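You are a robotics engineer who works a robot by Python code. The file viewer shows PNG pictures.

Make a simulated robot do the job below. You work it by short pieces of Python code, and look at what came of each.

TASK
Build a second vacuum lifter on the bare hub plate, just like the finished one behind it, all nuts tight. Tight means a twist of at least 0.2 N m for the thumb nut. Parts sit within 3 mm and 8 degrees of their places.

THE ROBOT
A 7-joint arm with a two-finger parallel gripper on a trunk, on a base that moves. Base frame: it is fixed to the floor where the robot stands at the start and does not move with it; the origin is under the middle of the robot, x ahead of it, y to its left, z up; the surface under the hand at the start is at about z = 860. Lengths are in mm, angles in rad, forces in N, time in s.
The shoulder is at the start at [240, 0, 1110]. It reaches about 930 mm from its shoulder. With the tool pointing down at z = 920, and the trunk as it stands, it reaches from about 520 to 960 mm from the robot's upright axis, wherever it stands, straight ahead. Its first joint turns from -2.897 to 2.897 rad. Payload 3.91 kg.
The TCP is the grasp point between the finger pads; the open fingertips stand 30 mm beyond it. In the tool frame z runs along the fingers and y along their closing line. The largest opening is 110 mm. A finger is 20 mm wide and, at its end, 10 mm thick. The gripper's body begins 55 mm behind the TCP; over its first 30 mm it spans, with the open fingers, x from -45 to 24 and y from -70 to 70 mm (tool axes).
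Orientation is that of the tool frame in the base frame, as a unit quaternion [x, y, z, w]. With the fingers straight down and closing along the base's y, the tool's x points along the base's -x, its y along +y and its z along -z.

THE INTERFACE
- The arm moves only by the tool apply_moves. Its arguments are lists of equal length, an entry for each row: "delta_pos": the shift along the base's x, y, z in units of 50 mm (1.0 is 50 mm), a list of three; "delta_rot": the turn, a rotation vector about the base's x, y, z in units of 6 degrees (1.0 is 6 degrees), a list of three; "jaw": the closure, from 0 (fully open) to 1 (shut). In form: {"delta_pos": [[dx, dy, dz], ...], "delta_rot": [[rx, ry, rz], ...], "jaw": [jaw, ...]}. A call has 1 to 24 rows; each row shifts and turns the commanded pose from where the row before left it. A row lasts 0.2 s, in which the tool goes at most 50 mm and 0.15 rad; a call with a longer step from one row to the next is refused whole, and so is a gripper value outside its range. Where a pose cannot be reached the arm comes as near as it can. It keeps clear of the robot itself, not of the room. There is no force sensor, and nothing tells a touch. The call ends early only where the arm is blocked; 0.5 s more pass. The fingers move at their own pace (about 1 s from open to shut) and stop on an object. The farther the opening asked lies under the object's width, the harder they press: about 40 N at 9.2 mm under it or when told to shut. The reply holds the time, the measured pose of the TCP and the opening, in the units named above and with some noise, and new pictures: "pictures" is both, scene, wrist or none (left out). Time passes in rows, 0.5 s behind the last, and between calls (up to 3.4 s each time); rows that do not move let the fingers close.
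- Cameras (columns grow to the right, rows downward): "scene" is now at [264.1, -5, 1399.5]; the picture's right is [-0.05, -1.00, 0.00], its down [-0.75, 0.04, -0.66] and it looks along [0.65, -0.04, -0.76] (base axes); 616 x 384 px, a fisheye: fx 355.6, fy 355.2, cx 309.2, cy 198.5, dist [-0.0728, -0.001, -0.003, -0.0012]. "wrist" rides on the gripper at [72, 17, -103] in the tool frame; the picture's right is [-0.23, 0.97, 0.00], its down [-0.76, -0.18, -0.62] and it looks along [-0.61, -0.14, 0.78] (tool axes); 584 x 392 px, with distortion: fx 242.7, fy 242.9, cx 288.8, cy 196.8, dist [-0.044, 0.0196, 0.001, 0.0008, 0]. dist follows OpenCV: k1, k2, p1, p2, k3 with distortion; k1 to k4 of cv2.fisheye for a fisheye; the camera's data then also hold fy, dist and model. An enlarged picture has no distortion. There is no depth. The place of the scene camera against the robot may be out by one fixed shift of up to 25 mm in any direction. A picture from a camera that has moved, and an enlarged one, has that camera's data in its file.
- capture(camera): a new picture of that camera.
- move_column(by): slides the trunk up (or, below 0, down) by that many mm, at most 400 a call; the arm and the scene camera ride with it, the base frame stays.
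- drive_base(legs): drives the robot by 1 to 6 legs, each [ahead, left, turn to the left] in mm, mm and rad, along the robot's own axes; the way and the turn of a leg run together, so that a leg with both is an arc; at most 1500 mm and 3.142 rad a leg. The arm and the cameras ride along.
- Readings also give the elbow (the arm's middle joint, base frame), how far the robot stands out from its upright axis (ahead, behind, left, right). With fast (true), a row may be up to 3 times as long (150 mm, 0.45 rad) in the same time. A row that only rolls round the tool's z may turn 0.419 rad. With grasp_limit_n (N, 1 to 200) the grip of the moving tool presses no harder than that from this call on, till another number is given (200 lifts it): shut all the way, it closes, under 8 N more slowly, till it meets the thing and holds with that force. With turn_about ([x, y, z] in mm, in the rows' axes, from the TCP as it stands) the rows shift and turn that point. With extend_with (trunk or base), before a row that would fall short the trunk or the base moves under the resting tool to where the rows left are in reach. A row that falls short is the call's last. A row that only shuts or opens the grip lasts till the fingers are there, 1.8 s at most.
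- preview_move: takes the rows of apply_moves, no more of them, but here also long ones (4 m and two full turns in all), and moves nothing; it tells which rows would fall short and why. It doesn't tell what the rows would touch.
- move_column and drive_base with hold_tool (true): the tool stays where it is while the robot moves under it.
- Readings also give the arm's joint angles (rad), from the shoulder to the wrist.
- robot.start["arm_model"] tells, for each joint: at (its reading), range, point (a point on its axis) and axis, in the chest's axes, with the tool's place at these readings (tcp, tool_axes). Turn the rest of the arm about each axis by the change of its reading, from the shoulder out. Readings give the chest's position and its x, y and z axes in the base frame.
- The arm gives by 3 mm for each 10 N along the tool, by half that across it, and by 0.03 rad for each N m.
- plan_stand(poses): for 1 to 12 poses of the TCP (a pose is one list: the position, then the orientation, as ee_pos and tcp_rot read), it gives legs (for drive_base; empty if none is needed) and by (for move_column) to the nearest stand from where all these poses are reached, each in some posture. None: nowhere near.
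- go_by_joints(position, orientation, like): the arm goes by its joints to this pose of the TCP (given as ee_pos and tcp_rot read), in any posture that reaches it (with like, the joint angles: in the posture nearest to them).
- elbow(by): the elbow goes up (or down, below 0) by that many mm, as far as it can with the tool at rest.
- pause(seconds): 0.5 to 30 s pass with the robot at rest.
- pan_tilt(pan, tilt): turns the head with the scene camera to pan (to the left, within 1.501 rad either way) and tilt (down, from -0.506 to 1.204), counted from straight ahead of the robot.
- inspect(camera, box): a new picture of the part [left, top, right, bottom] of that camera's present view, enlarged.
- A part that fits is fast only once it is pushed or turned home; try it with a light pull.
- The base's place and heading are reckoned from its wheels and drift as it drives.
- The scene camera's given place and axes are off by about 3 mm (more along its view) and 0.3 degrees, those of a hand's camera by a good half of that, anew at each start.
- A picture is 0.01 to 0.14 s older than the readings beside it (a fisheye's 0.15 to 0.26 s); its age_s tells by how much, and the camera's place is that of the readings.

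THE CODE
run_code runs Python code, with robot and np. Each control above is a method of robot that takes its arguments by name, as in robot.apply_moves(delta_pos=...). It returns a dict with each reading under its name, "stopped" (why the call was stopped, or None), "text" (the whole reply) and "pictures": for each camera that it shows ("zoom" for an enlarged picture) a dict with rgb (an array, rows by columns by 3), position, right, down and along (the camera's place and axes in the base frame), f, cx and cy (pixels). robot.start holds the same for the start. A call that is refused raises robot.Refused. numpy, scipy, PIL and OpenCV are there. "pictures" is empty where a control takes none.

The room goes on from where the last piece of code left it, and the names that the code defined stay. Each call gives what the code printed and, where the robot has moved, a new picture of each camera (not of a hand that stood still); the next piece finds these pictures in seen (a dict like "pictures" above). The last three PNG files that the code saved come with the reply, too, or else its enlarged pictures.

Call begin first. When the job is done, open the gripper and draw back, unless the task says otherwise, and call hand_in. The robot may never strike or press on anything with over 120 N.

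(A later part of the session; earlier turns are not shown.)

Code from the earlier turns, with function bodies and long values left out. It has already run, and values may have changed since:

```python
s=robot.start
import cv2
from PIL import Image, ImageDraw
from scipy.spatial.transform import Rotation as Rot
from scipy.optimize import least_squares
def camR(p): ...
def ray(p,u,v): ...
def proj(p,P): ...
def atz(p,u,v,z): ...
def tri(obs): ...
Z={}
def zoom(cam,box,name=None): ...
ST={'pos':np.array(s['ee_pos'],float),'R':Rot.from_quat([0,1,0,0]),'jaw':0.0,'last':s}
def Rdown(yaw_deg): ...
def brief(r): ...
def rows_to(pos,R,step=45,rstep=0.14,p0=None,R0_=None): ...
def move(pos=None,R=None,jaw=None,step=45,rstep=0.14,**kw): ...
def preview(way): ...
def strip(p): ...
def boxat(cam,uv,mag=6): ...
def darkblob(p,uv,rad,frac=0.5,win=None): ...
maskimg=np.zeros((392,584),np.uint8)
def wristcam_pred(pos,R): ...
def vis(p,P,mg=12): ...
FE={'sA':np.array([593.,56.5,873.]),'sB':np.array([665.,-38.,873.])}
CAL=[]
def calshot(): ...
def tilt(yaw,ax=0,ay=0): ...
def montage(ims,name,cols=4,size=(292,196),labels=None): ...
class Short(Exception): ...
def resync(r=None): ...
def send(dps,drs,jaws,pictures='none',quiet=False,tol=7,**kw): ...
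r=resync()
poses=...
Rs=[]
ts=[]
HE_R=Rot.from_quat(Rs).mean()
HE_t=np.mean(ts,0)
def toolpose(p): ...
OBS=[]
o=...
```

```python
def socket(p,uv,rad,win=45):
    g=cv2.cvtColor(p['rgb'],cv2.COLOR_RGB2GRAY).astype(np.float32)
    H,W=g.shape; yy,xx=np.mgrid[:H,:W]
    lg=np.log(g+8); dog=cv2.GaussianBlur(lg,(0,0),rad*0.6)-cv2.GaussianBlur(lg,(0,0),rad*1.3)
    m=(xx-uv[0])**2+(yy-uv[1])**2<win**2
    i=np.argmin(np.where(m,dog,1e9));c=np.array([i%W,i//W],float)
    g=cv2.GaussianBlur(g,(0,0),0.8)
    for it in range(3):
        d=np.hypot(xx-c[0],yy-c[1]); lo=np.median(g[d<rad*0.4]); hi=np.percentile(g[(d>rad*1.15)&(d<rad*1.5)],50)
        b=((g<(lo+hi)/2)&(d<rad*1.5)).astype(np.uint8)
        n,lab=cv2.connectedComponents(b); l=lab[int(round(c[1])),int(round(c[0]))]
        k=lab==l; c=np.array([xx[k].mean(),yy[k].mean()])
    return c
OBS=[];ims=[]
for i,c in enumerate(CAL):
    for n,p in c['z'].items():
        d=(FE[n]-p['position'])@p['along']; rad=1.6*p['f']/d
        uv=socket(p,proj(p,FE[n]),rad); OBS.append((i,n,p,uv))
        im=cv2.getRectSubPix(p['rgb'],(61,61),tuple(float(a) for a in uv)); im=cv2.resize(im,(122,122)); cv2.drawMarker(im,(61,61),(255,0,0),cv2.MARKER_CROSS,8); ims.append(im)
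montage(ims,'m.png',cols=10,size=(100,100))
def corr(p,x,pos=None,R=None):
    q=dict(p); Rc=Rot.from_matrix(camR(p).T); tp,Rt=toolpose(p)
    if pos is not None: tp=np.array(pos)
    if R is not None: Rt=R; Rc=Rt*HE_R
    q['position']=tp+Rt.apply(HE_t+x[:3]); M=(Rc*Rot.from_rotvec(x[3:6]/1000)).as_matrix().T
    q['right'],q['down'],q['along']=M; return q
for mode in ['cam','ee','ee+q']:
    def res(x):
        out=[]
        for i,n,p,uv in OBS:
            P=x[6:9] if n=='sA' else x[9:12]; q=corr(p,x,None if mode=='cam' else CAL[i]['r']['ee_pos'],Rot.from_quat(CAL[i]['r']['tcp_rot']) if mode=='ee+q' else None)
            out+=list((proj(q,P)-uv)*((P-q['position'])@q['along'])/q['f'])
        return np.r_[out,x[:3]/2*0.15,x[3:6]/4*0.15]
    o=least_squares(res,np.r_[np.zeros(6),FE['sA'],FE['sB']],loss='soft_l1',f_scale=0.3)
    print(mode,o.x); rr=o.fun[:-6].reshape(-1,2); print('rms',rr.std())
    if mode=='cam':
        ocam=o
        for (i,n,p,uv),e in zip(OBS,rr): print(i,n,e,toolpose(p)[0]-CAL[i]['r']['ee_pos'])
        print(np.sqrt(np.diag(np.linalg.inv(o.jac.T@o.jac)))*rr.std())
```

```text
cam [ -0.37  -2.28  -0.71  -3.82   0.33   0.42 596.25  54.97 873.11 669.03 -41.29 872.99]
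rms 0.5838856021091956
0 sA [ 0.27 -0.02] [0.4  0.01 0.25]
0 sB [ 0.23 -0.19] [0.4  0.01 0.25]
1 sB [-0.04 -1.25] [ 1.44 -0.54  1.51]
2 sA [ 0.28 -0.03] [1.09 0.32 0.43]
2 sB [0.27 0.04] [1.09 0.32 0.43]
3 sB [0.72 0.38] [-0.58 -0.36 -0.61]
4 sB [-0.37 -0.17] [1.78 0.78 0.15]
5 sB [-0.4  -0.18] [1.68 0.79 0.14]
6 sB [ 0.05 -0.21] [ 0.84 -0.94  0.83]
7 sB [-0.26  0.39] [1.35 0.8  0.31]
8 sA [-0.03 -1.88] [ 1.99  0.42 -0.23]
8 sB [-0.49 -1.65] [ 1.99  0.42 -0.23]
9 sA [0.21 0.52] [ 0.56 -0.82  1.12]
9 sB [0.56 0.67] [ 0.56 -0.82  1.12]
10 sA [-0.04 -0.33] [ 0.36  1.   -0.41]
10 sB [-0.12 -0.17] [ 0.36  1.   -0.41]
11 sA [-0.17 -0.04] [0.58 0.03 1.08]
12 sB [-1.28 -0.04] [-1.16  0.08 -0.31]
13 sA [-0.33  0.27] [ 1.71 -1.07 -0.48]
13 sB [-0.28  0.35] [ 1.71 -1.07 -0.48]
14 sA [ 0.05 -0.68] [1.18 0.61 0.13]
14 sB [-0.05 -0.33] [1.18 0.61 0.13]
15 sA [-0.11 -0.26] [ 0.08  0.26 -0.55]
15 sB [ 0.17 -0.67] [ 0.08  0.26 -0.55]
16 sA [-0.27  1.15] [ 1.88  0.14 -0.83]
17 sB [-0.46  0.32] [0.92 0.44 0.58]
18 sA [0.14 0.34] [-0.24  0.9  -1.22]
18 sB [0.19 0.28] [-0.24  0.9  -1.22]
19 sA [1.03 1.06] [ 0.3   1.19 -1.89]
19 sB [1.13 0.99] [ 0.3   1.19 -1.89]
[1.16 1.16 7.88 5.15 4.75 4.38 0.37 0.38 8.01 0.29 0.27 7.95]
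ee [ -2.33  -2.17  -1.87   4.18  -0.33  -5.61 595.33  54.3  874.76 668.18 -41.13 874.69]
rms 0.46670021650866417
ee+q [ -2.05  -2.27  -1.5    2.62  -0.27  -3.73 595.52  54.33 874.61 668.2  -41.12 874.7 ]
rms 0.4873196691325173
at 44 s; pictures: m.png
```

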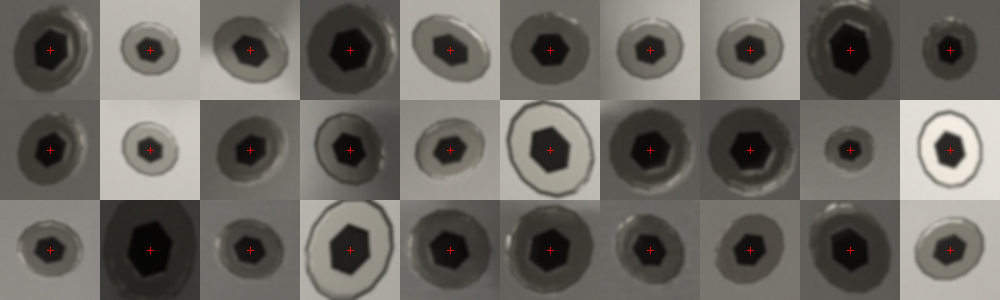

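```python
cmd={0:([630,0,1000],0),1:([660,20,950],0),2:([620,50,945],30),3:([660,-30,945],-20)}
for i,(pos,R) in enumerate(poses): cmd[8+i]=(pos,[20,60,90,90,100,120,150,180,180,200,230,260][i])
def fit(wc,we,wm,rotmode='cam'):
    def res(x):
        out=[]
        for i,n,p,uv in OBS:
            if i not in cmd: continue
            P=x[6:9] if n=='sA' else x[9:12]
            pm=np.array(cmd[i][0],float)+(x[12:15] if i>=8 else 0)
            pos=wc*toolpose(p)[0]+we*np.array(CAL[i]['r']['ee_pos'])+wm*pm
            R={'cam':None,'q':Rot.from_quat(CAL[i]['r']['tcp_rot']),'cmd':Rdown(cmd[i][1])}[rotmode]
            q=corr(p,x,pos,R)
            out+=list((proj(q,P)-uv)*((P-q['position'])@q['along'])/q['f'])
        return np.r_[out,x[:3]/2*0.15,x[3:6]/4*0.15,x[12:15]*0.1]
    o=least_squares(res,np.r_[np.zeros(6),FE['sA'],FE['sB'],0,0,0]); print(wc,we,wm,rotmode,'rms %.3f'%o.fun[:-9].std(),o.x); return o
for w in [(1,0,0),(0,1,0),(0,0,1),(.5,.5,0),(.33,.34,.33),(0,.5,.5)]:
    for rm in ['cam','q','cmd']: fit(*w,rm)
```

```text
1 0 0 cam rms 0.580 [ -1.6   -3.07  -1.8    2.1    0.12   7.3  596.69  55.18 874.1  668.59 -41.37 874.16   0.     0.     0.  ]
1 0 0 q rms 0.596 [ -1.73  -2.89  -3.06   1.73  -1.4    7.99 596.9   55.11 875.79 668.52 -41.31 876.03   0.     0.     0.  ]
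1 0 0 cmd rms 0.615 [ -1.21  -2.6   -0.    -1.24  -1.77   8.24 596.77  55.03 873.18 668.6  -41.26 873.26   0.     0.     0.  ]
0 1 0 cam rms 0.387 [ -1.87  -1.64  -3.35   4.17  -1.4   -9.19 595.02  54.58 874.49 668.78 -41.45 874.63   0.     0.     0.  ]
0 1 0 q rms 0.393 [ -2.    -1.44  -3.97   3.78  -3.01  -8.55 595.24  54.52 875.53 668.71 -41.39 875.86   0.     0.     0.  ]
0 1 0 cmd rms 0.366 [ -1.46  -1.14   0.     0.79  -3.38  -8.32 595.09  54.43 871.98 668.8  -41.34 872.15   0.     0.     0.  ]
0 0 1 cam rms 0.353 [ -2.31  -2.11  -1.66   4.54  -1.84  -0.32 595.8   55.89 874.3  668.09 -39.81 874.58   0.59   2.45   0.03]
0 0 1 q rms 0.412 [ -2.34  -1.99  -4.71   3.79  -3.22   0.71 596.    55.74 877.79 667.99 -39.85 878.22   0.54   2.33   0.  ]
0 0 1 cmd rms 0.382 [ -1.55  -1.92   0.     0.13  -3.16   1.99 595.97  55.35 873.17 668.21 -40.26 873.37   0.65   1.84  -0.09]
0.5 0.5 0 cam rms 0.359 [ -1.74  -2.36  -2.57   3.15  -0.63  -0.98 595.85  54.88 874.29 668.68 -41.41 874.4    0.     0.     0.  ]
0.5 0.5 0 q rms 0.375 [ -1.87  -2.17  -3.51   2.77  -2.19  -0.31 596.07  54.82 875.66 668.62 -41.35 875.95   0.     0.     0.  ]
0.5 0.5 0 cmd rms 0.377 [ -1.34  -1.88  -0.    -0.21  -2.56  -0.07 595.93  54.73 872.58 668.7  -41.3  872.71   0.     0.     0.  ]
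0.33 0.34 0.33 cam rms 0.245 [ -1.86  -2.34  -2.73   3.41  -0.9   -0.48 595.93  55.09 874.51 668.6  -41.06 874.68   0.94   1.86  -0.45]
0.33 0.34 0.33 q rms 0.284 [ -1.9   -2.22  -4.4    2.73  -2.33   0.54 596.13  54.95 876.6  668.5  -41.1  876.93   0.79   1.53  -0.49]
0.33 0.34 0.33 cmd rms 0.225 [ -1.12  -2.14  -0.    -0.92  -2.25   1.74 596.08  54.56 872.33 668.72 -41.5  872.41   1.1    0.07  -0.66]
0 0.5 0.5 cam rms 0.251 [ -2.14  -1.87  -2.54   4.49  -1.72  -4.6  595.56  55.23 874.07 668.56 -40.66 874.39   0.91   2.4   -0.69]
0 0.5 0.5 q rms 0.297 [ -2.18  -1.75  -4.48   3.78  -3.16  -3.59 595.75  55.09 876.43 668.46 -40.71 876.91   0.81   2.17  -0.72]
0 0.5 0.5 cmd rms 0.238 [ -1.39  -1.67  -0.     0.11  -3.07  -2.35 595.72  54.69 872.06 668.69 -41.11 872.3    1.02   1.18  -0.87]
at 44 s; pictures: none, as the robot has not moved
```

```python
XW=np.array([-1.25,-2.1,-0.3,-0.3,-2.2,1.0])
def wfix(p,r=None,cmdpos=None):
    """corrected wrist picture: mean of camera reading, TCP reading and commanded pose"""
    r=r or ST['last']; tp,Rt=toolpose(p)
    cp=ST['pos']+ST.get('off',0) if cmdpos is None else cmdpos
    pos=0.25*tp+0.4*np.array(r['ee_pos'])+0.35*cp
    R=Rot.from_quat([Rt.as_quat(),Rot.from_quat(r['tcp_rot']).as_quat()]).mean()
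    q=corr(p,XW,pos,R); q['tp']=pos;q['tR']=R; return q
def intool(p):
    """picture with camera pose expressed in the tool frame"""
    q=dict(p); q['position']=HE_t+XW[:3]; M=(HE_R*Rot.from_rotvec(XW[3:6]/1000)).as_matrix().T
    q['right'],q['down'],q['along']=M; return q
# absorb the offset left by the resync
ST['pos']=ST['pos']+np.array([0.55,0.85,0.0]); 
def grip(gap=None,jaw=None,**kw):
    j=jaw if jaw is not None else 1-gap/110.
    return send([[0,0,0]],[[0,0,0]],[j],**kw)
move([630,0,990],Rdown(180)); move([632,7,990],Rdown(90))
FZ=[]
for g in [60,24,0]:
    r=grip(g); w=robot.capture(camera='wrist')['pictures']['wrist']; 
    p=zoom('wrist',[200,80,400,214]); FZ.append((r['finger_gap'],intool(p)))
def draw(p,pts=(),lines=(),name=None,col=(0,255,0),scale=1,crop=None):
    im=p['rgb'].copy()
    if scale!=1: im=cv2.resize(im,None,fx=scale,fy=scale,interpolation=cv2.INTER_CUBIC)
    T=lambda P:(np.atleast_2d(proj(p,P))+0.5)*scale-0.5
    for L in lines:
        cv2.polylines(im,[np.round(T(L)*16).astype(np.int32)],False,col,1,cv2.LINE_AA,4)
    for P in pts:
        u=T(P)[0]; cv2.drawMarker(im,(int(round(u[0])),int(round(u[1]))),(255,0,255),cv2.MARKER_CROSS,7,1)
    if name: Image.fromarray(im).save(name)
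    return im
for k,(g,p) in enumerate(FZ):
    L=[]
    for sg in [-1,1]:
        y=sg*g/2; L.append([[10,y,0],[10,y,30],[-10,y,30],[-10,y,0]]); L.append([[10,y,30],[10,y+sg*10,30]])
    draw(p,[[0,0,0],[0,0,30]],L,'f%d.png'%k)
```

```text
t45.9 pos [628.6  -0.1 989.4] err [-1.4 -0.1 -0.6] roterr [-0.11 -0.   -0.34] gap 110.1 q [-1.11  1.79  1.44  2.17  1.32  1.55 -1.06] elb [425.6, 298.6, 1193.2] 
t48.6 pos [630.5   8.4 989.3] err [-1.5  1.4 -0.7] roterr [-0.16  0.16 -0.32] gap 110.1 q [-1.11  1.66  1.37  2.16  1.39  1.68  0.5 ] elb [431.7, 305.4, 1149.2] 
t49.6 pos [630.5   8.4 989.3] err [-1.5  1.4 -0.7] roterr [-0.24  0.08 -0.16] gap 59.5 q [-1.11  1.66  1.37  2.16  1.38  1.68  0.5 ] elb [431.7, 305.4, 1149.2] 
t50.4 pos [630.5   8.4 989.3] err [-1.5  1.4 -0.7] roterr [-0.24  0.08 -0.16] gap 23.4 q [-1.11  1.66  1.37  2.16  1.38  1.68  0.5 ] elb [431.7, 305.4, 1149.2] 
t51.2 pos [630.5   8.4 989.3] err [-1.5  1.4 -0.7] roterr [-0.24  0.08 -0.16] gap 0.0 q [-1.11  1.66  1.37  2.16  1.38  1.68  0.5 ] elb [431.7, 305.4, 1149.2]
at 51 s; pictures: scene, wrist, f0.png, f1.png, f2.png
```

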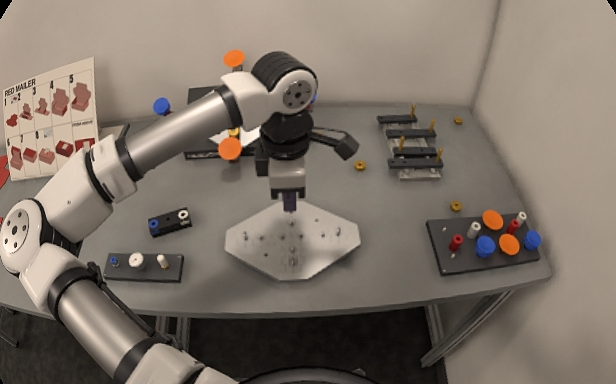

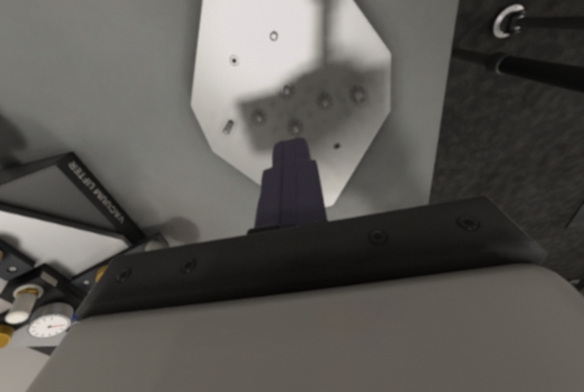

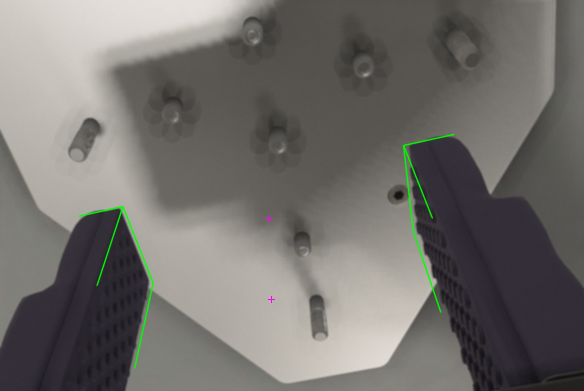

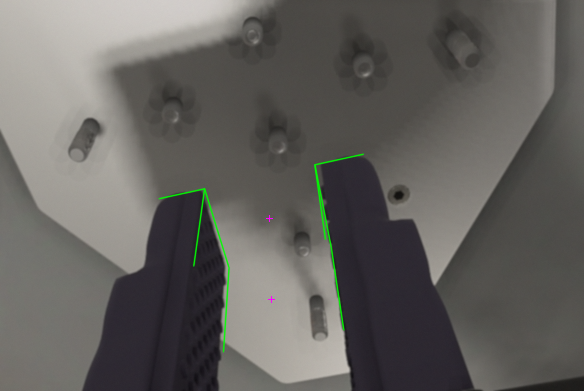

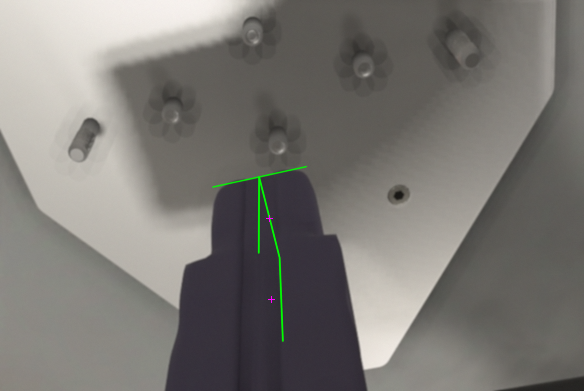

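```python
SA=np.array([596.05,54.6,872.4]);SB=np.array([668.7,-41.45,872.4])
h=Z['hub1']
ua=socket(h,(207,343.5),3.6,10);ub=socket(h,(410,205),3.4,10);print(ua,ub)
XS=np.zeros(6)
def sfix(p,x=None):
    x=XS if x is None else x
    q=dict(p);q['position']=np.array(p['position'])+x[:3];M=(Rot.from_matrix(camR(p).T)*Rot.from_rotvec(x[3:6]/1000)).as_matrix().T
    q['right'],q['down'],q['along']=M;return q
o=least_squares(lambda x:np.r_[proj(sfix(h,x),SA)-ua,proj(sfix(h,x),SB)-ub,x[:3]/15*0.3,x[3:]/5*0.3],np.zeros(6));XS=o.x;print(XS,o.fun[:4])
h=sfix(Z['hub1'])
tops={'pL':(188,266),'cL':(275,261),'cR':(349,257.5),'pR':(435,254.5),'pF':(310,209),'pN':(314,316),'sL':(123,252),'sR':(498,234),'sF':(307.5,145),'sN':(315.5,354.5)}
w=wfix(p=zoom('wrist',[200,80,400,214]))
wt={'pR':(253,30),'cR':(278,141),'cL':(302.5,244.5),'sL':(320,333),'pN':(364,67),'sN':(472,60),'pF':(172,113),'sF':(77,154)}
wt={'cR':(278,141),'cL':None,'pL':(302.5,244.5),'sL':(320,333)}
for n,uv in dict(a=(253,30),b=(278,141),c=(302.5,244.5),d=(320,333),e=(364,67),f=(472,60),g=(172,113),h=(77,154)).items():
    P=atz(w,*uv,885); 
    best=min(tops,key=lambda k:np.linalg.norm(atz(h,*tops[k],885)-P)); print(best,tri([(w,*uv),(h,*tops[best])]))
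```

```text
[206.67 343.31] [409.72 204.66]
[-5.46  0.99 12.54  0.09  0.44  0.82] [-0.02 -0.    0.02  0.  ]
cR (array([630.98, -11.19, 883.71]), [0.52, 0.52])
cL (array([631.28,  22.78, 882.96]), [0.58, 0.58])
pL (array([631.43,  62.51, 881.36]), [0.94, 0.94])
sL (array([631.12,  90.69, 895.69]), [0.28, 0.28])
pN (array([601.46,   6.19, 882.28]), [0.07, 0.07])
sN (array([573.31,   6.16, 896.31]), [0.52, 0.52])
pF (array([660.87,   6.36, 882.49]), [0.24, 0.24])
sF (array([689.07,   6.71, 896.35]), [0.13, 0.13])
at 51 s; pictures: 143_zoom.png
```

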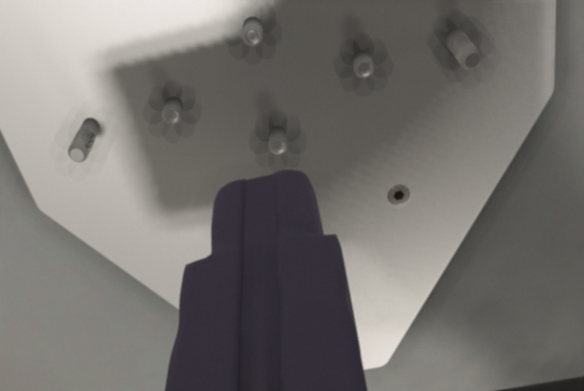

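```python
k=sfix(Z['rack1']); S1c=sfix(Z['S1'])
print('back edge',atz(k,10,172,860),atz(k,400,160,860),'corner',atz(k,588,157,860),'right edge',atz(k,612,195,860))
print('front',atz(S1c,68,304,860),atz(S1c,300,308,860),atz(S1c,551,273,860))
print('far nut',atz(k,515,212,872))
for n,uv in dict(a1h1=(80,232),a1h2=(134,227),a1p=(241,218),a2h1=(122,304),a2h2=(178.5,301),a2p=(342,291),a3h1=(349.5,387.5),a3h2=(289,389.5),a3p=(171.5,394),a4h1=(130,455.5),a4h2=(193.5,453),a4p=(374,447)).items():
    print(n,atz(k,*uv,890))
q=lambda y:list(Rdown(y).as_quat())
print(robot.plan_stand(poses=[[1005,-465,892]+q(0),[965,-255,910]+q(270),[550,6,905]+q(180),[632,-100,905]+q(270),[574,6,915]+q(0)])['text'])
move([650,0,1060],Rdown(90),jaw=0)
move([760,-250,1060],Rdown(90))
w=wfix(robot.capture(camera='wrist')['pictures']['wrist'])
move([760,-250,1060],Rdown(0))
```

```text
back edge [1065.05 -212.89  860.  ] [1064.57 -430.54  860.  ] corner [1061.68 -535.63  860.  ] right edge [1025.85 -534.78  860.  ]
front [480.36 474.27 860.  ] [495.17  -1.43 860.  ] [ 497.06 -536.47  860.  ]
far nut [ 997.14 -466.53  872.  ]
a1h1 [ 967.97 -227.84  890.  ]
a1h2 [ 970.61 -255.71  890.  ]
a1p [ 975.13 -311.25  890.  ]
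a2h1 [ 910.21 -236.82  890.  ]
a2h2 [ 910.98 -264.35  890.  ]
a2p [ 914.24 -344.87  890.  ]
a3h1 [ 844.7  -327.67  890.  ]
a3h2 [ 844.86 -299.76  890.  ]
a3p [ 844.74 -245.64  890.  ]
a4h1 [ 805.54 -218.17  890.  ]
a4h2 [ 805.6  -246.37  890.  ]
a4p [ 805.05 -326.72  890.  ]
legs: [[225.0, -150.0, 0.0], [0.0, 0.0, -0.524]]
by: -100.0
t52.5 pos [ 650.8    1.4 1060. ] err [0.8 1.4 0. ] roterr [-0.24 -0.08 -0.32] gap 109.9 q [-1.06  1.79  1.29  2.04  1.24  1.72  0.54] elb [438.6, 286.8, 1200.3] 
t54.4 pos [ 758.9 -251.1 1058.8] err [-1.1 -1.1 -1.2] roterr [ 0.    0.16 -0.16] gap 109.9 q [-0.28  1.85  1.5   1.4   1.3   1.68  0.43] elb [582.8, 62.6, 1215.4] 
t57.2 pos [ 759.2 -250.  1060.5] err [-0.8  0.   0.5] roterr [-0.11  0.23 -0.11] gap 109.9 q [-0.27  1.78  1.41  1.4   1.39  1.76  1.98] elb [587.5, 60.1, 1191.4]
at 57 s; pictures: scene, wrist
```

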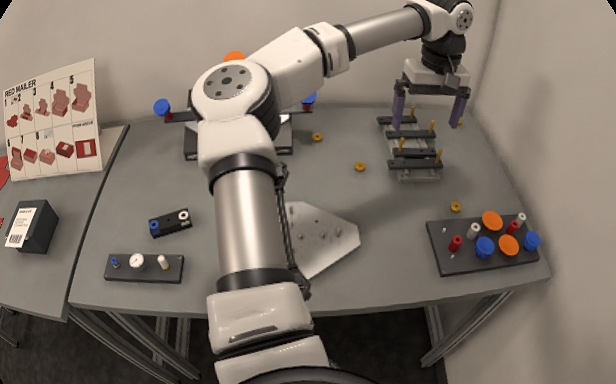

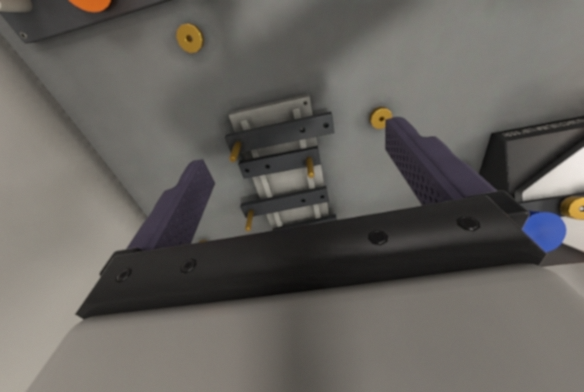

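```python
move([620,0,1070],Rdown(60))
r=robot.drive_base(legs=[[125,-135,0],[0,0,-0.35]]); print(r['text']); r=resync()
print(r['text'])
```

```text
t59.2 pos [ 619.6    0.9 1068.9] err [-0.4  0.9 -1.1] roterr [-0.18 -0.37 -0.25] gap 109.9 q [-1.12  1.79  1.23  2.13  1.2   1.72  1.02] elb [424.8, 296.5, 1205.5] 
clock: 62.1
ee_pos: [707.1, -336.0, 1067.6]
tcp_rot: [-0.343, 0.939, -0.002, 0.001]
finger_gap: 109.9
joint angles: [-1.114, 1.796, 1.232, 2.128, 1.201, 1.726, 1.018]
elbow: [621.9, 9.2, 1203.1]
trunk travel left (down, up): [-628.0, 55.0]
robot x, y, heading: [123.4, -126.2, -0.342]
stands out: [686.0, 340.0, 364.0, 340.0]
chest position: [255.0, -175.8, 1113.6]
chest axes: [[0.9412, -0.3379, -0.0003], [0.3379, 0.9412, 0.0001], [0.0002, -0.0002, 1.0]]
head pan, tilt: [-0.054, 0.857]
clock: 62.6
ee_pos: [706.8, -336.1, 1067.8]
tcp_rot: [-0.342, 0.94, -0.002, 0.001]
finger_gap: 109.9
joint angles: [-1.114, 1.794, 1.232, 2.128, 1.201, 1.726, 1.018]
elbow: [621.9, 9.2, 1203.1]
trunk travel left (down, up): [-628.0, 55.0]
robot x, y, heading: [123.4, -126.2, -0.342]
stands out: [686.0, 340.0, 364.0, 340.0]
chest position: [254.8, -175.7, 1113.7]
chest axes: [[0.941, -0.3383, 0.0], [0.3383, 0.941, 0.0], [0.0, 0.0, 1.0]]
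head pan, tilt: [-0.054, 0.857]
at 63 s; pictures: scene, wrist
```

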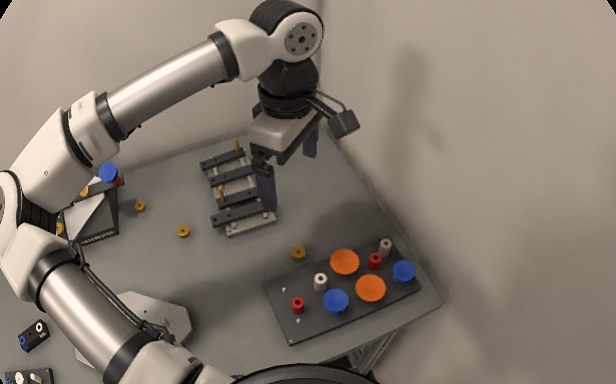

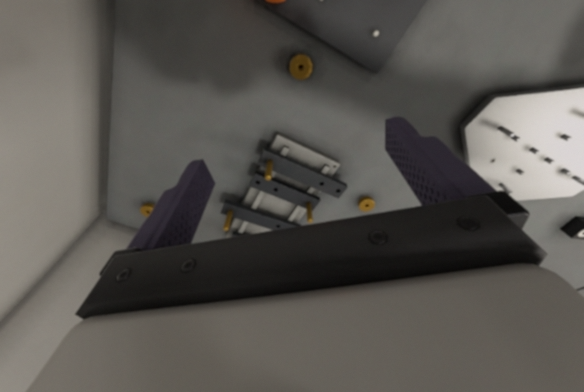

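```python
robot.pan_tilt(pan=0.75,tilt=0.95)
FE={'sA':SA.copy(),'sB':SB.copy()}
CAL2=[];errs=[]
def shot2():
    w=robot.capture(camera='wrist')['pictures']['wrist']; r=ST['last']
    rec={'r':r,'w':w,'cmd':ST['pos'].copy(),'cR':ST['R'],'z':{}}
    for n,P in FE.items():
        if vis(w,P,20): rec['z'][n]=zoom('wrist',boxat('wrist',proj(w,P),4))
    CAL2.append(rec); errs.append(np.array(r['ee_pos'])-ST['pos']); errs.append(toolpose(w)[0]-ST['pos']); return rec
move([650,-50,1040],Rdown(40))
for pos,R in [([632,7,975],tilt(0)),([632,7,965],tilt(45)),([632,7,960],tilt(90)),([632,7,960],tilt(90,20,0)),([632,7,960],tilt(90,-20,0)),([632,7,960],tilt(90,0,-15)),([632,7,960],tilt(135)),([632,7,965],tilt(180)),([632,7,960],tilt(225)),([632,7,960],tilt(270))]:
    move(pos,R); rec=shot2()
print(np.mean(errs,0),np.std(errs,0))
montage([p['rgb'] for c in CAL2 for p in c['z'].values()],'m.png',cols=5,size=(234,157))
```

```text
t66.0 pos [ 651.   -51.7 1040.8] err [ 1.  -1.7  0.8] roterr [-0.18 -0.19 -0.12] gap 109.9 q [-2.01  1.76  1.25  2.28  1.22  1.69  1.78] elb [349.7, 145.5, 1190.7] 
t68.0 pos [636.   -2.4 988.3] err [ 4.  -9.4 13.3] roterr [-0.23  0.    7.68] gap 109.9 q [-2.05  1.4   1.24  2.29  1.48  1.94  2.44] elb [333.3, 147.7, 1061.1] 
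clock: 68.0
ee_pos: [636.0, -2.4, 988.3]
tcp_rot: [-0.067, 0.998, -0.002, 0.0]
finger_gap: 109.9
joint angles: [-2.049, 1.396, 1.237, 2.288, 1.48, 1.936, 2.436]
elbow: [333.3, 147.7, 1061.1]
out of reach, approached as far as the arm can: row 5 (row 5: the arm would meet the robot's body; short by 17.0 mm and 0.122 rad)
joints allow a turn about the tool's z of: [0.524, 0.0]
trunk travel left (down, up): [-628.0, 55.0]
robot x, y, heading: [123.4, -126.2, -0.342]
stands out: [487.0, 340.0, 389.0, 340.0]
chest position: [254.9, -175.5, 1111.8]
chest axes: [[0.941, -0.3384, 0.0001], [0.3384, 0.941, 0.0001], [-0.0001, 0.0, 1.0]]
head pan, tilt: [0.75, 0.949]
Traceback (most recent call last):
  File "code17", line 13, in <module>
    move(pos,R); rec=shot2()
    ~~~~^^^^^^^
  File "code3", line 29, in move
    return send(a,b,[jaw]*len(a),**kw)
  File "code9", line 16, in send
    brief(r); print(r['text']); resync(r); raise Short('fell short / stopped')
                                           ^^^^^^^^^^^^^^^^^^^^^^^^^^^^^^^^^^^
Short: fell short / stopped
at 68 s; pictures: scene, wrist
```

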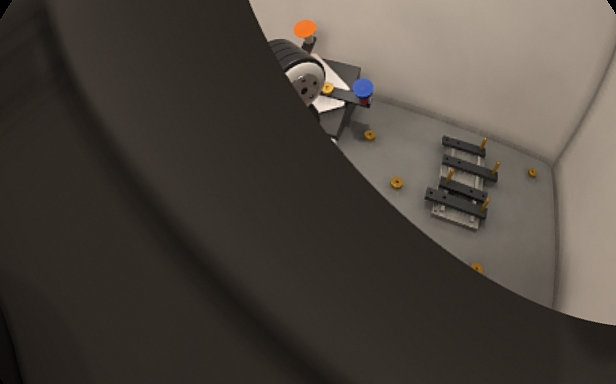

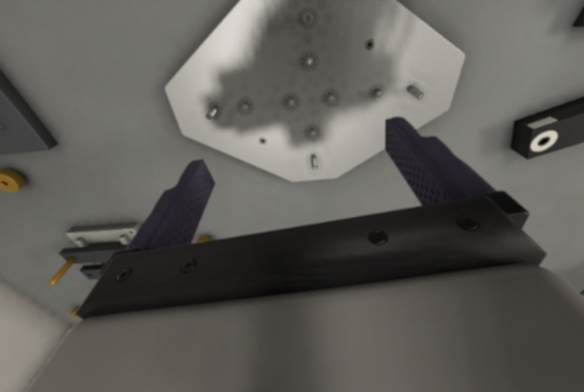

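```python
robot.pan_tilt(pan=0.0,tilt=0.8)
move([680,-30,1030],Rdown(40))
move([800,-230,1020],Rdown(20))
V=[]
w=wfix(robot.capture(camera='wrist')['pictures']['wrist'])
p=wfix(zoom('wrist',boxat('wrist',proj(w,[840,-270,890]),2.4)));V.append(p)
move([910,-260,1000],Rdown(0))
w=wfix(robot.capture(camera='wrist')['pictures']['wrist'])
p=wfix(zoom('wrist',boxat('wrist',proj(w,[930,-275,890]),2.4)));V.append(p)
print(robot.pause(seconds=0.5)['text'])
```

```text
t70.9 pos [ 679.3  -32.7 1028.8] err [-0.7 -2.7 -1.2] roterr [ 0.11  0.04 -0.12] gap 109.9 q [-1.96  1.75  1.31  2.19  1.27  1.68  1.84] elb [367.6, 148.4, 1186.7] 
t72.6 pos [ 798.8 -233.5 1019.1] err [-1.2 -3.5 -0.9] roterr [0.52 0.33 0.04] gap 109.9 q [-1.29  1.8   1.44  1.94  1.31  1.62  1.77] elb [583.2, 52.3, 1200.3] 
t73.7 pos [ 909.7 -263.9  998.3] err [-0.3 -3.9 -1.7] roterr [ 0.11  0.34 -0.23] gap 109.9 q [-1.02  1.74  1.51  1.52  1.4   1.64  2.29] elb [645.8, -16.3, 1174.3] 
clock: 74.2
ee_pos: [909.4, -263.8, 998.5]
tcp_rot: [0.001, 1.0, 0.0, 0.0]
finger_gap: 109.9
joint angles: [-1.023, 1.738, 1.515, 1.527, 1.407, 1.632, 2.285]
elbow: [649.5, -14.7, 1178.5]
trunk travel left (down, up): [-628.0, 55.0]
robot x, y, heading: [123.4, -126.2, -0.342]
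stands out: [834.0, 340.0, 353.0, 340.0]
chest position: [254.9, -175.1, 1114.4]
chest axes: [[0.941, -0.3384, 0.0001], [0.3384, 0.941, 0.0], [-0.0001, 0.0001, 1.0]]
head pan, tilt: [-0.002, 0.798]
at 74 s; pictures: scene, wrist, 162_zoom.png, 165_zoom.png
```

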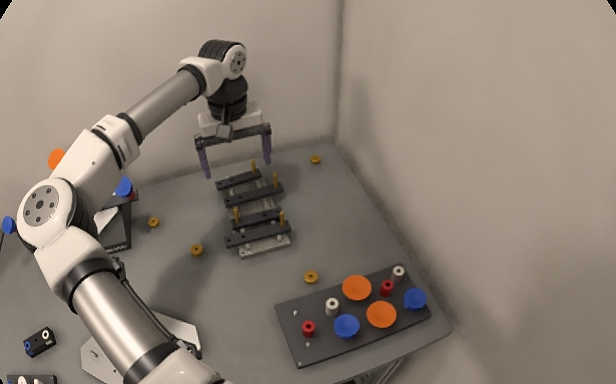

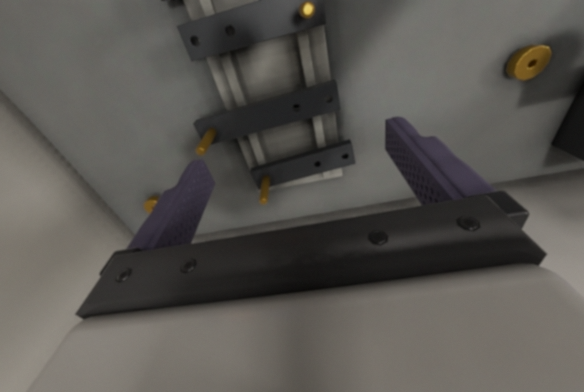

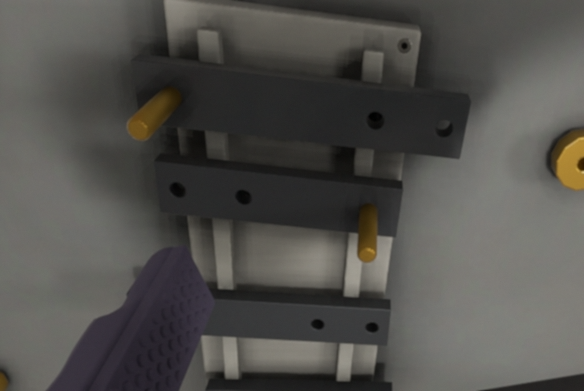

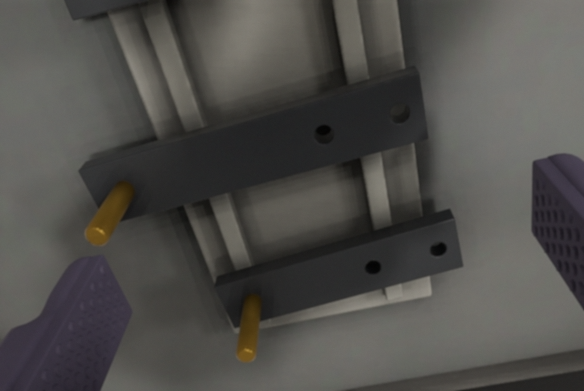

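```python
off=np.array([-0.7,-3.4,-1.2]); ST['pos']=ST['pos']+off
for p in V: p['position']=p['position']+0.35*off
a,b=V
print('a2h2',tri([(a,318,324),(b,323.5,133.5)]));print('a2h1',tri([(a,372,327.5),(b,399,114)]))
zt=890
for n,(p,uv) in dict(a4h1=(a,(444.5,128)),a4h2=(a,(375.5,120)),a3h1=(a,(177.5,189.5)),a3h2=(a,(243.5,197.5)),a2h1=(b,(399,114)),a2h2=(b,(323.5,133.5)),a1h1=(b,(438,249)),a1h2=(b,(373,267.5)),
   a4c1=(a,(470,95)),a4c2=(a,(461,158)),a4c3=(a,(133,64)),a2c1=(b,(419,75)),a2c2=(b,(428,138)),a2c3=(b,(80,170)),a1c1=(b,(455,219)),a1c2=(b,(463,266)),a1c3=(b,(216,286))).items(): print(n,atz(p,*uv,zt))
move([950,-420,1000],Rdown(-20))
w=wfix(robot.capture(camera='wrist')['pictures']['wrist'])
n1=wfix(zoom('wrist',boxat('wrist',proj(w,[997,-466,870]),4)))
sc=zoom('scene',[230,60,400,230],'corner')
```

```text
a2h2 (array([ 907.09, -258.51,  890.91]), [0.37, 0.37])
a2h1 (array([ 906.97, -230.54,  889.88]), [0.34, 0.34])
a4h1 [ 801.33 -211.26  890.  ]
a4h2 [ 801.4  -239.56  890.  ]
a3h1 [ 840.93 -322.1   890.  ]
a3h2 [ 841.41 -293.73  890.  ]
a2h1 [ 906.91 -230.88  890.  ]
a2h2 [ 907.38 -258.93  890.  ]
a1h1 [ 965.48 -222.17  890.  ]
a1h2 [ 968.04 -250.27  890.  ]
a4c1 [ 787.49 -203.6   890.  ]
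a4c2 [ 812.87 -202.08  890.  ]
a4c3 [ 791.3  -333.31  890.  ]
a2c1 [ 895.48 -222.39  890.  ]
a2c2 [ 917.97 -221.56  890.  ]
a2c3 [ 899.22 -353.04  890.  ]
a1c1 [ 953.25 -214.2   890.  ]
a1c2 [ 976.25 -212.45  890.  ]
a1c3 [ 961.34 -319.31  890.  ]
t75.5 pos [ 950.4 -422.6  998.7] err [ 0.4 -2.6 -1.3] roterr [ 0.47  0.03 -0.15] gap 109.9 q [-0.58  1.73  1.55  1.13  1.44  1.66  2.58] elb [702.8, -159.7, 1174.1]
at 75 s; pictures: scene, wrist, 170_zoom.png, 171_zoom.png
```

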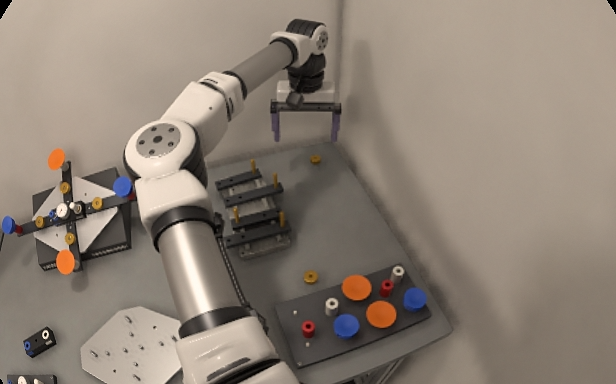

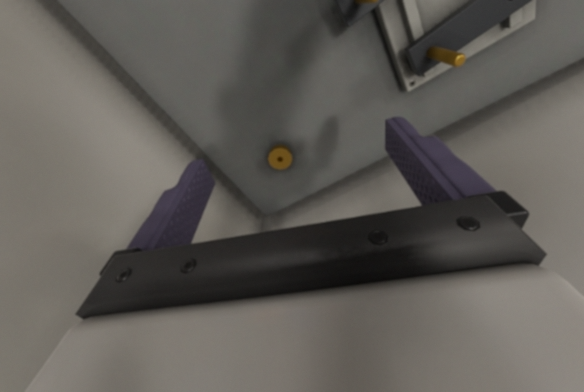

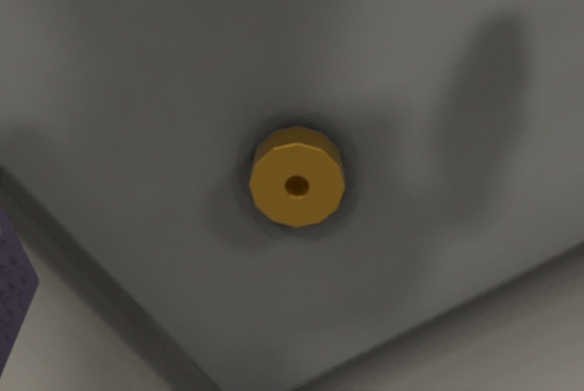

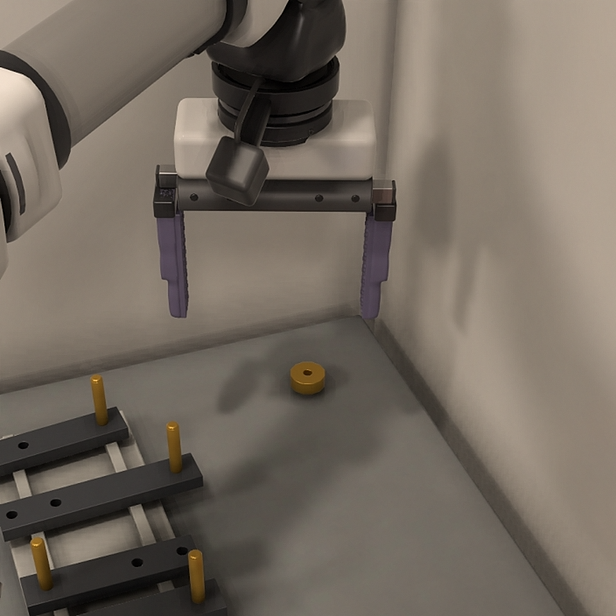

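```python
def ring(c,r,z,n=48,phi=0,close=True):
    a=np.radians(phi)+np.arange(n+(1 if close else 0))*2*np.pi/n; return np.c_[c[0]+r*np.cos(a),c[1]+r*np.sin(a),np.full(len(a),z)]
def chroma(p,kind):
    f=cv2.GaussianBlur(p['rgb'].astype(np.float32),(0,0),0.7); R,G,B=f[...,0],f[...,1],f[...,2]; S=R+G+B+15
    return {'brass':(R-B)/S,'red':(R-G)/S,'blue':(B-R)/S,'orange':(R-B)/S}[kind]
def blobcontour(p,P,kind,thr):
    m=(chroma(p,kind)>thr).astype(np.uint8); m=cv2.morphologyEx(m,cv2.MORPH_CLOSE,np.ones((5,5),np.uint8))
    cs,_=cv2.findContours(m,cv2.RETR_EXTERNAL,cv2.CHAIN_APPROX_NONE); u=proj(p,P)
    cs=[c for c in cs if cv2.contourArea(c)>100]
    c=max(cs,key=lambda c:cv2.pointPolygonTest(c,(float(u[0]),float(u[1])),True)); return c[:,0,:].astype(float)
def hulldist(U,C):
    H=U[cv2.convexHull(U.astype(np.float32),returnPoints=False)[:,0]]; E=np.roll(H,-1,0)-H; N=np.c_[E[:,1],-E[:,0]]; N/=np.linalg.norm(N,axis=1)[:,None]+1e-9
    N*=np.sign(((H-H.mean(0))*N).sum(1))[:,None]
    return (C@N.T-(H*N).sum(1)).max(1)
def nutpts(x,y,phi,R,z0,h): return np.r_[ring((x,y),R,z0,12,phi,False),ring((x,y),R,z0+h,12,phi,False)]
def fitnut(p,P,z0=860,R=None,h=None,thr=0.16,name=None):
    C=blobcontour(p,P,'brass',thr); c0=atz(p,*C.mean(0),z0+6); best=None
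    for ph in [0,10,20]:
        f=lambda x:hulldist(proj(p,nutpts(x[0],x[1],x[2],R or x[3],z0,h or x[4])),C)+0.5
        o=least_squares(f,[c0[0],c0[1],ph,13,12],loss='soft_l1',f_scale=0.7)
        if best is None or o.cost<best.cost: best=o
    x=best.x; x[2]%=30; x[3]=R or x[3];x[4]=h or x[4]
    if name: draw(p,[[x[0],x[1],z0+x[4]]],[ring(x,x[3],z0+x[4],12,x[2]),ring(x,x[3],z0,12,x[2])],name)
    return x,round(best.fun.std(),2)
print(fitnut(n1,[993,-460,866],name='n.png'))
def line2(p,uv):
    o,d=ray(p,*uv); return o[:2],d[:2]/np.linalg.norm(d[:2])
sh=np.array([-3.5,6,0])
o1,d1=line2(S1c,(487,50));o1=o1+sh[:2]
o2,d2=line2(sfix(Z['corner']),(386,200))
t=np.linalg.solve(np.c_[d1,-d2],o2-o1);print('corner',o1+t[0]*d1)
print('table corner',atz(sfix(Z['corner']),360,317,860), atz(n1,225,391,860),atz(n1,0,165,860),atz(n1,584,240,860))
print('dark band outer',atz(n1,0,205,860),atz(n1,584,275,860))
p=zoom('wrist',[200,160,340,254]); p=zoom('scene',[290,95,393,198])
```

```text
(array([ 994.51, -463.54,   23.9 ,   13.07,   10.61]), np.float64(0.66))
corner [1129.7  -578.84]
table corner [1061.16 -530.67  860.  ] [1050.49 -531.96  860.  ] [ 947.06 -533.06  860.  ] [1061.93 -405.37  860.  ]
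dark band outer [ 956.41 -542.56  860.  ] [1073.75 -410.66  860.  ]
at 75 s; pictures: n.png
```

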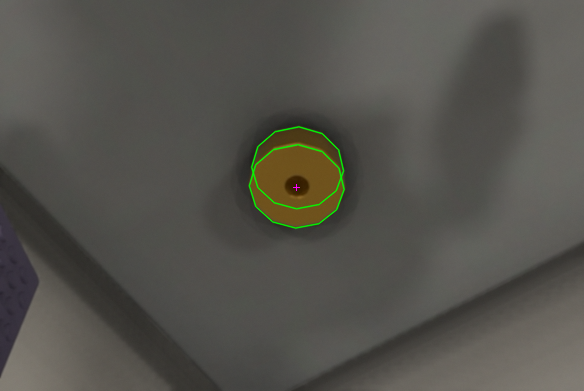

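```python
move([1000,-350,1020],Rdown(-30))
w=wfix(robot.capture(camera='wrist')['pictures']['wrist'])
c2=wfix(zoom('wrist',[0,100,300,301]))
L=[[[1130,-579,z] for z in range(700,1000,30)],[[1100,-560,z] for z in range(700,1000,30)],[[1061,-531,860],[900,-533,860]],[[1061,-531,860],[1062,-300,860]]]
draw(c2,[],L,'c.png')
```

```text
t76.3 pos [ 998.2 -353.3 1021.9] err [-1.8 -3.3  1.9] roterr [ 0.17  0.19 -0.27] gap 109.9 q [-0.6   1.75  1.54  0.93  1.44  1.7   2.99] elb [701.3, -153.3, 1177.9]
at 76 s; pictures: scene, wrist, c.png
```

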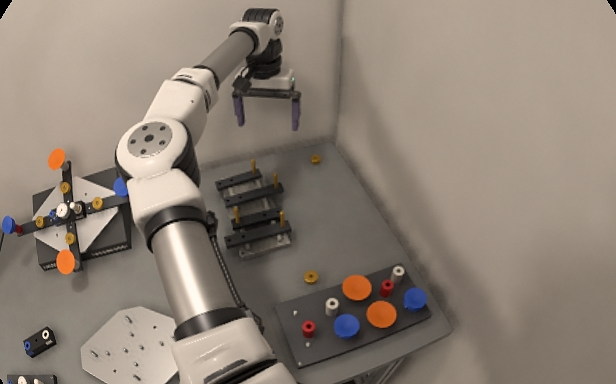

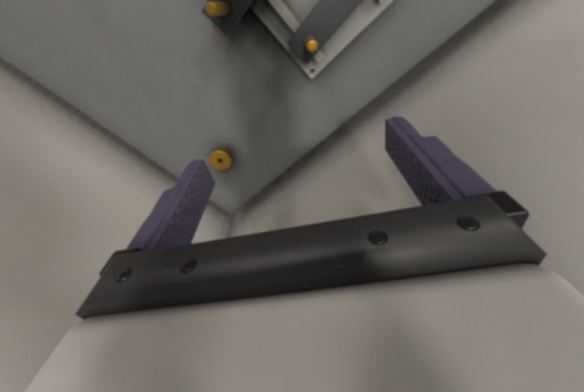

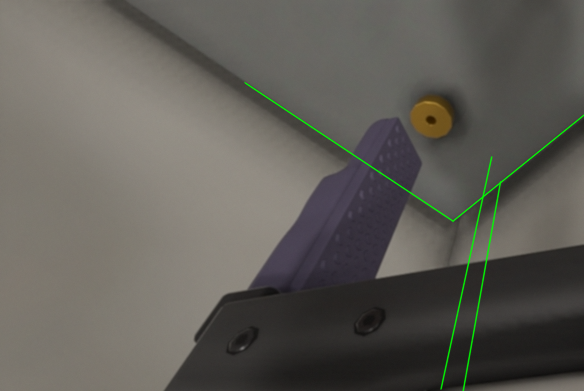

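```python
o3,d3=line2(c2,(450,255))
for (oa,da) in [(o1,d1),(o2,d2)]:
    t=np.linalg.solve(np.c_[da,-d3],o3-oa);print('corner',oa+t[0]*da)
print(fitnut(c2,[993,-460,866],R=13,h=11))
yaw=8.9
preview([([994.5,-463,960],Rdown(yaw)),([994.5,-463,892],Rdown(yaw))])
```

```text
corner [1071.27 -540.04]
corner [1079.11 -554.8 ]
(array([ 993.83, -464.34,   20.74,   13.  ,   11.  ]), np.float64(0.46))
every row is in reach
at 76 s; pictures: scene, wrist
```

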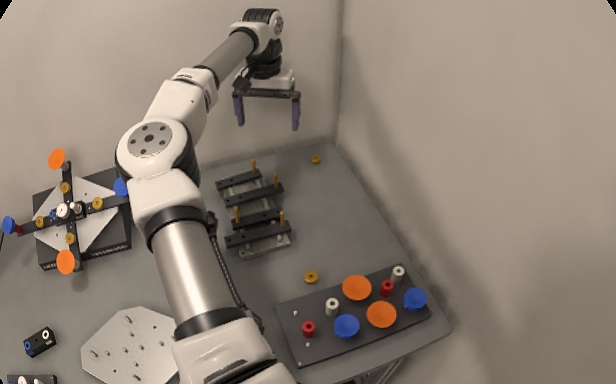

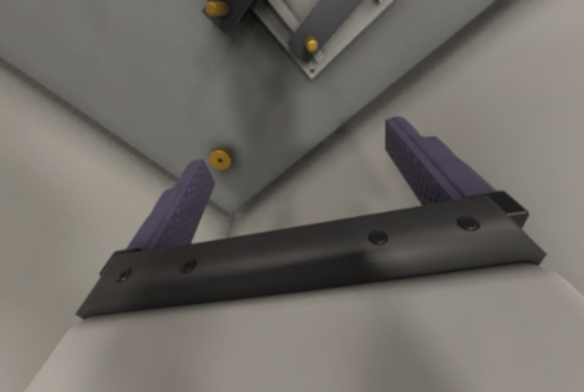

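```python
ST['pos']=ST['pos']+np.array([-0.3,-1.8,0])
Rn=Rdown(7)
tgt=np.array([994.2,-464,0])+Rn.apply([0,15,0])
move([980,-420,1000],Rn,jaw=1-68/110)
move([tgt[0],tgt[1],945],Rn,step=20)
w=wfix(robot.capture(camera='wrist')['pictures']['wrist'])
p=wfix(zoom('wrist',boxat('wrist',proj(w,[994,-464,866]),3)))
print(fitnut(p,[993,-464,866],R=13,name='n.png'))
sc=zoom('scene',[250,60,370,180]); Image.fromarray(sc['rgb']).save('s.png')
```

```text
t77.8 pos [ 978.9 -417.8 1002. ] err [-1.1  2.2  2. ] roterr [ 0.34  0.02 -0.  ] gap 67.4 q [-0.51  1.73  1.58  0.96  1.44  1.66  2.22] elb [704.8, -187.8, 1170.4] 
t79.2 pos [ 993.7 -446.8  945.9] err [1.33 2.31 0.9 ] roterr [ 0.34  0.02 -0.12] gap 67.4 q [-0.4   1.65  1.62  0.82  1.48  1.59  2.25] elb [711.6, -226.2, 1140.9] 
(array([ 994.9 , -464.18,   24.01,   13.  ,   11.49]), np.float64(0.89))
at 79 s; pictures: scene, wrist, n.png, s.png
```

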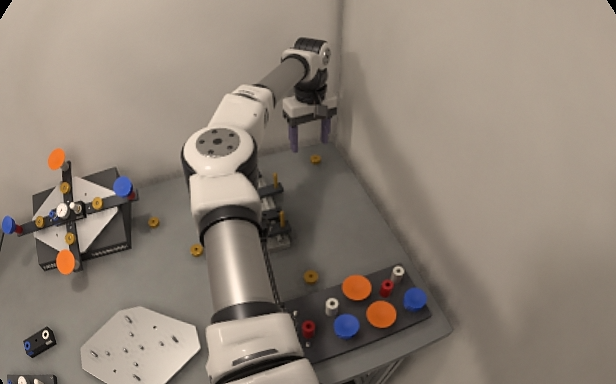

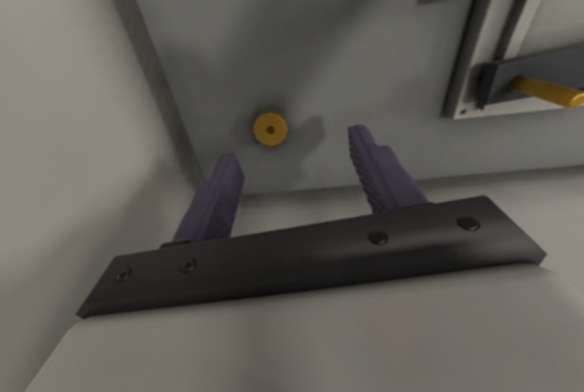

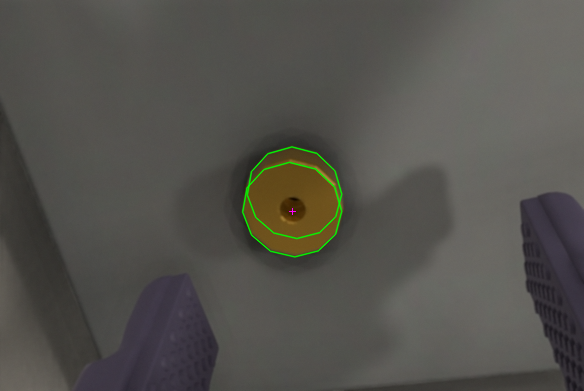

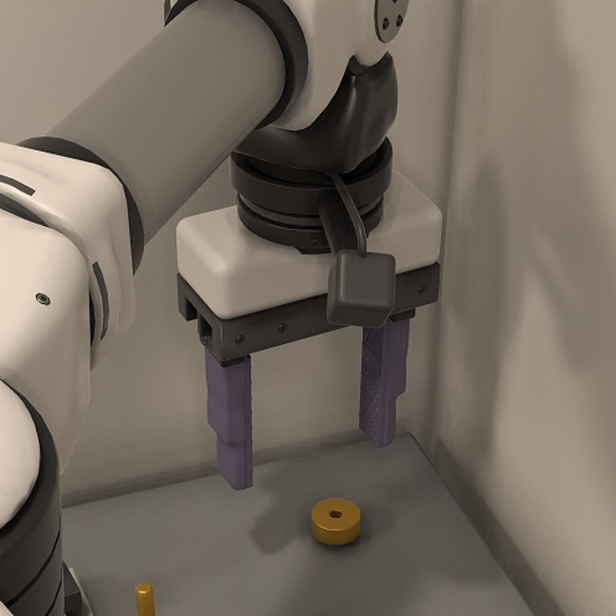

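```python
move([992,-450,892],jaw=1-72/110,step=15)
r=grip(jaw=1,grasp_limit_n=20)
r=robot.pause(seconds=0.5);ST['last']=r;brief(r)
g=intool(zoom('wrist',[220,100,366,198]))
move([985,-440,930],step=15)
g2=intool(zoom('wrist',[220,100,366,198]))
print(fitnut(g2,[0,0,27],z0=21,R=13,h=11,name='n.png'))
```

```text
t80.3 pos [ 992.6 -447.5  891.5] err [ 0.6  2.5 -0.5] roterr [ 0.45  0.14 -0.12] gap 72.8 q [-0.4   1.58  1.66  0.83  1.51  1.52  2.25] elb [713.4, -225.9, 1112.1] 
t82.9 pos [ 992.4 -447.7  891.8] err [ 0.4  2.3 -0.2] roterr [ 0.34  0.14 -0.12] gap 23.4 q [-0.4   1.58  1.66  0.83  1.51  1.52  2.25] elb [713.4, -225.9, 1112.1] 
t83.4 pos [ 992.4 -447.7  891.8] err [ 0.4  2.3 -0.2] roterr [ 0.34  0.14 -0.12] gap 23.4 q [-0.4   1.58  1.66  0.83  1.51  1.52  2.25] elb [713.4, -225.9, 1112.1] 
t84.4 pos [ 985.6 -437.2  930. ] err [0.6 2.8 0. ] roterr [ 0.34  0.02 -0.12] gap 23.4 q [-0.46  1.64  1.63  0.91  1.49  1.57  2.22] elb [709.8, -203.7, 1133.1] 
(array([-1.27, -0.24, 21.52, 13.  , 11.  ]), np.float64(2.36))
at 84 s; pictures: scene, wrist, n.png
```

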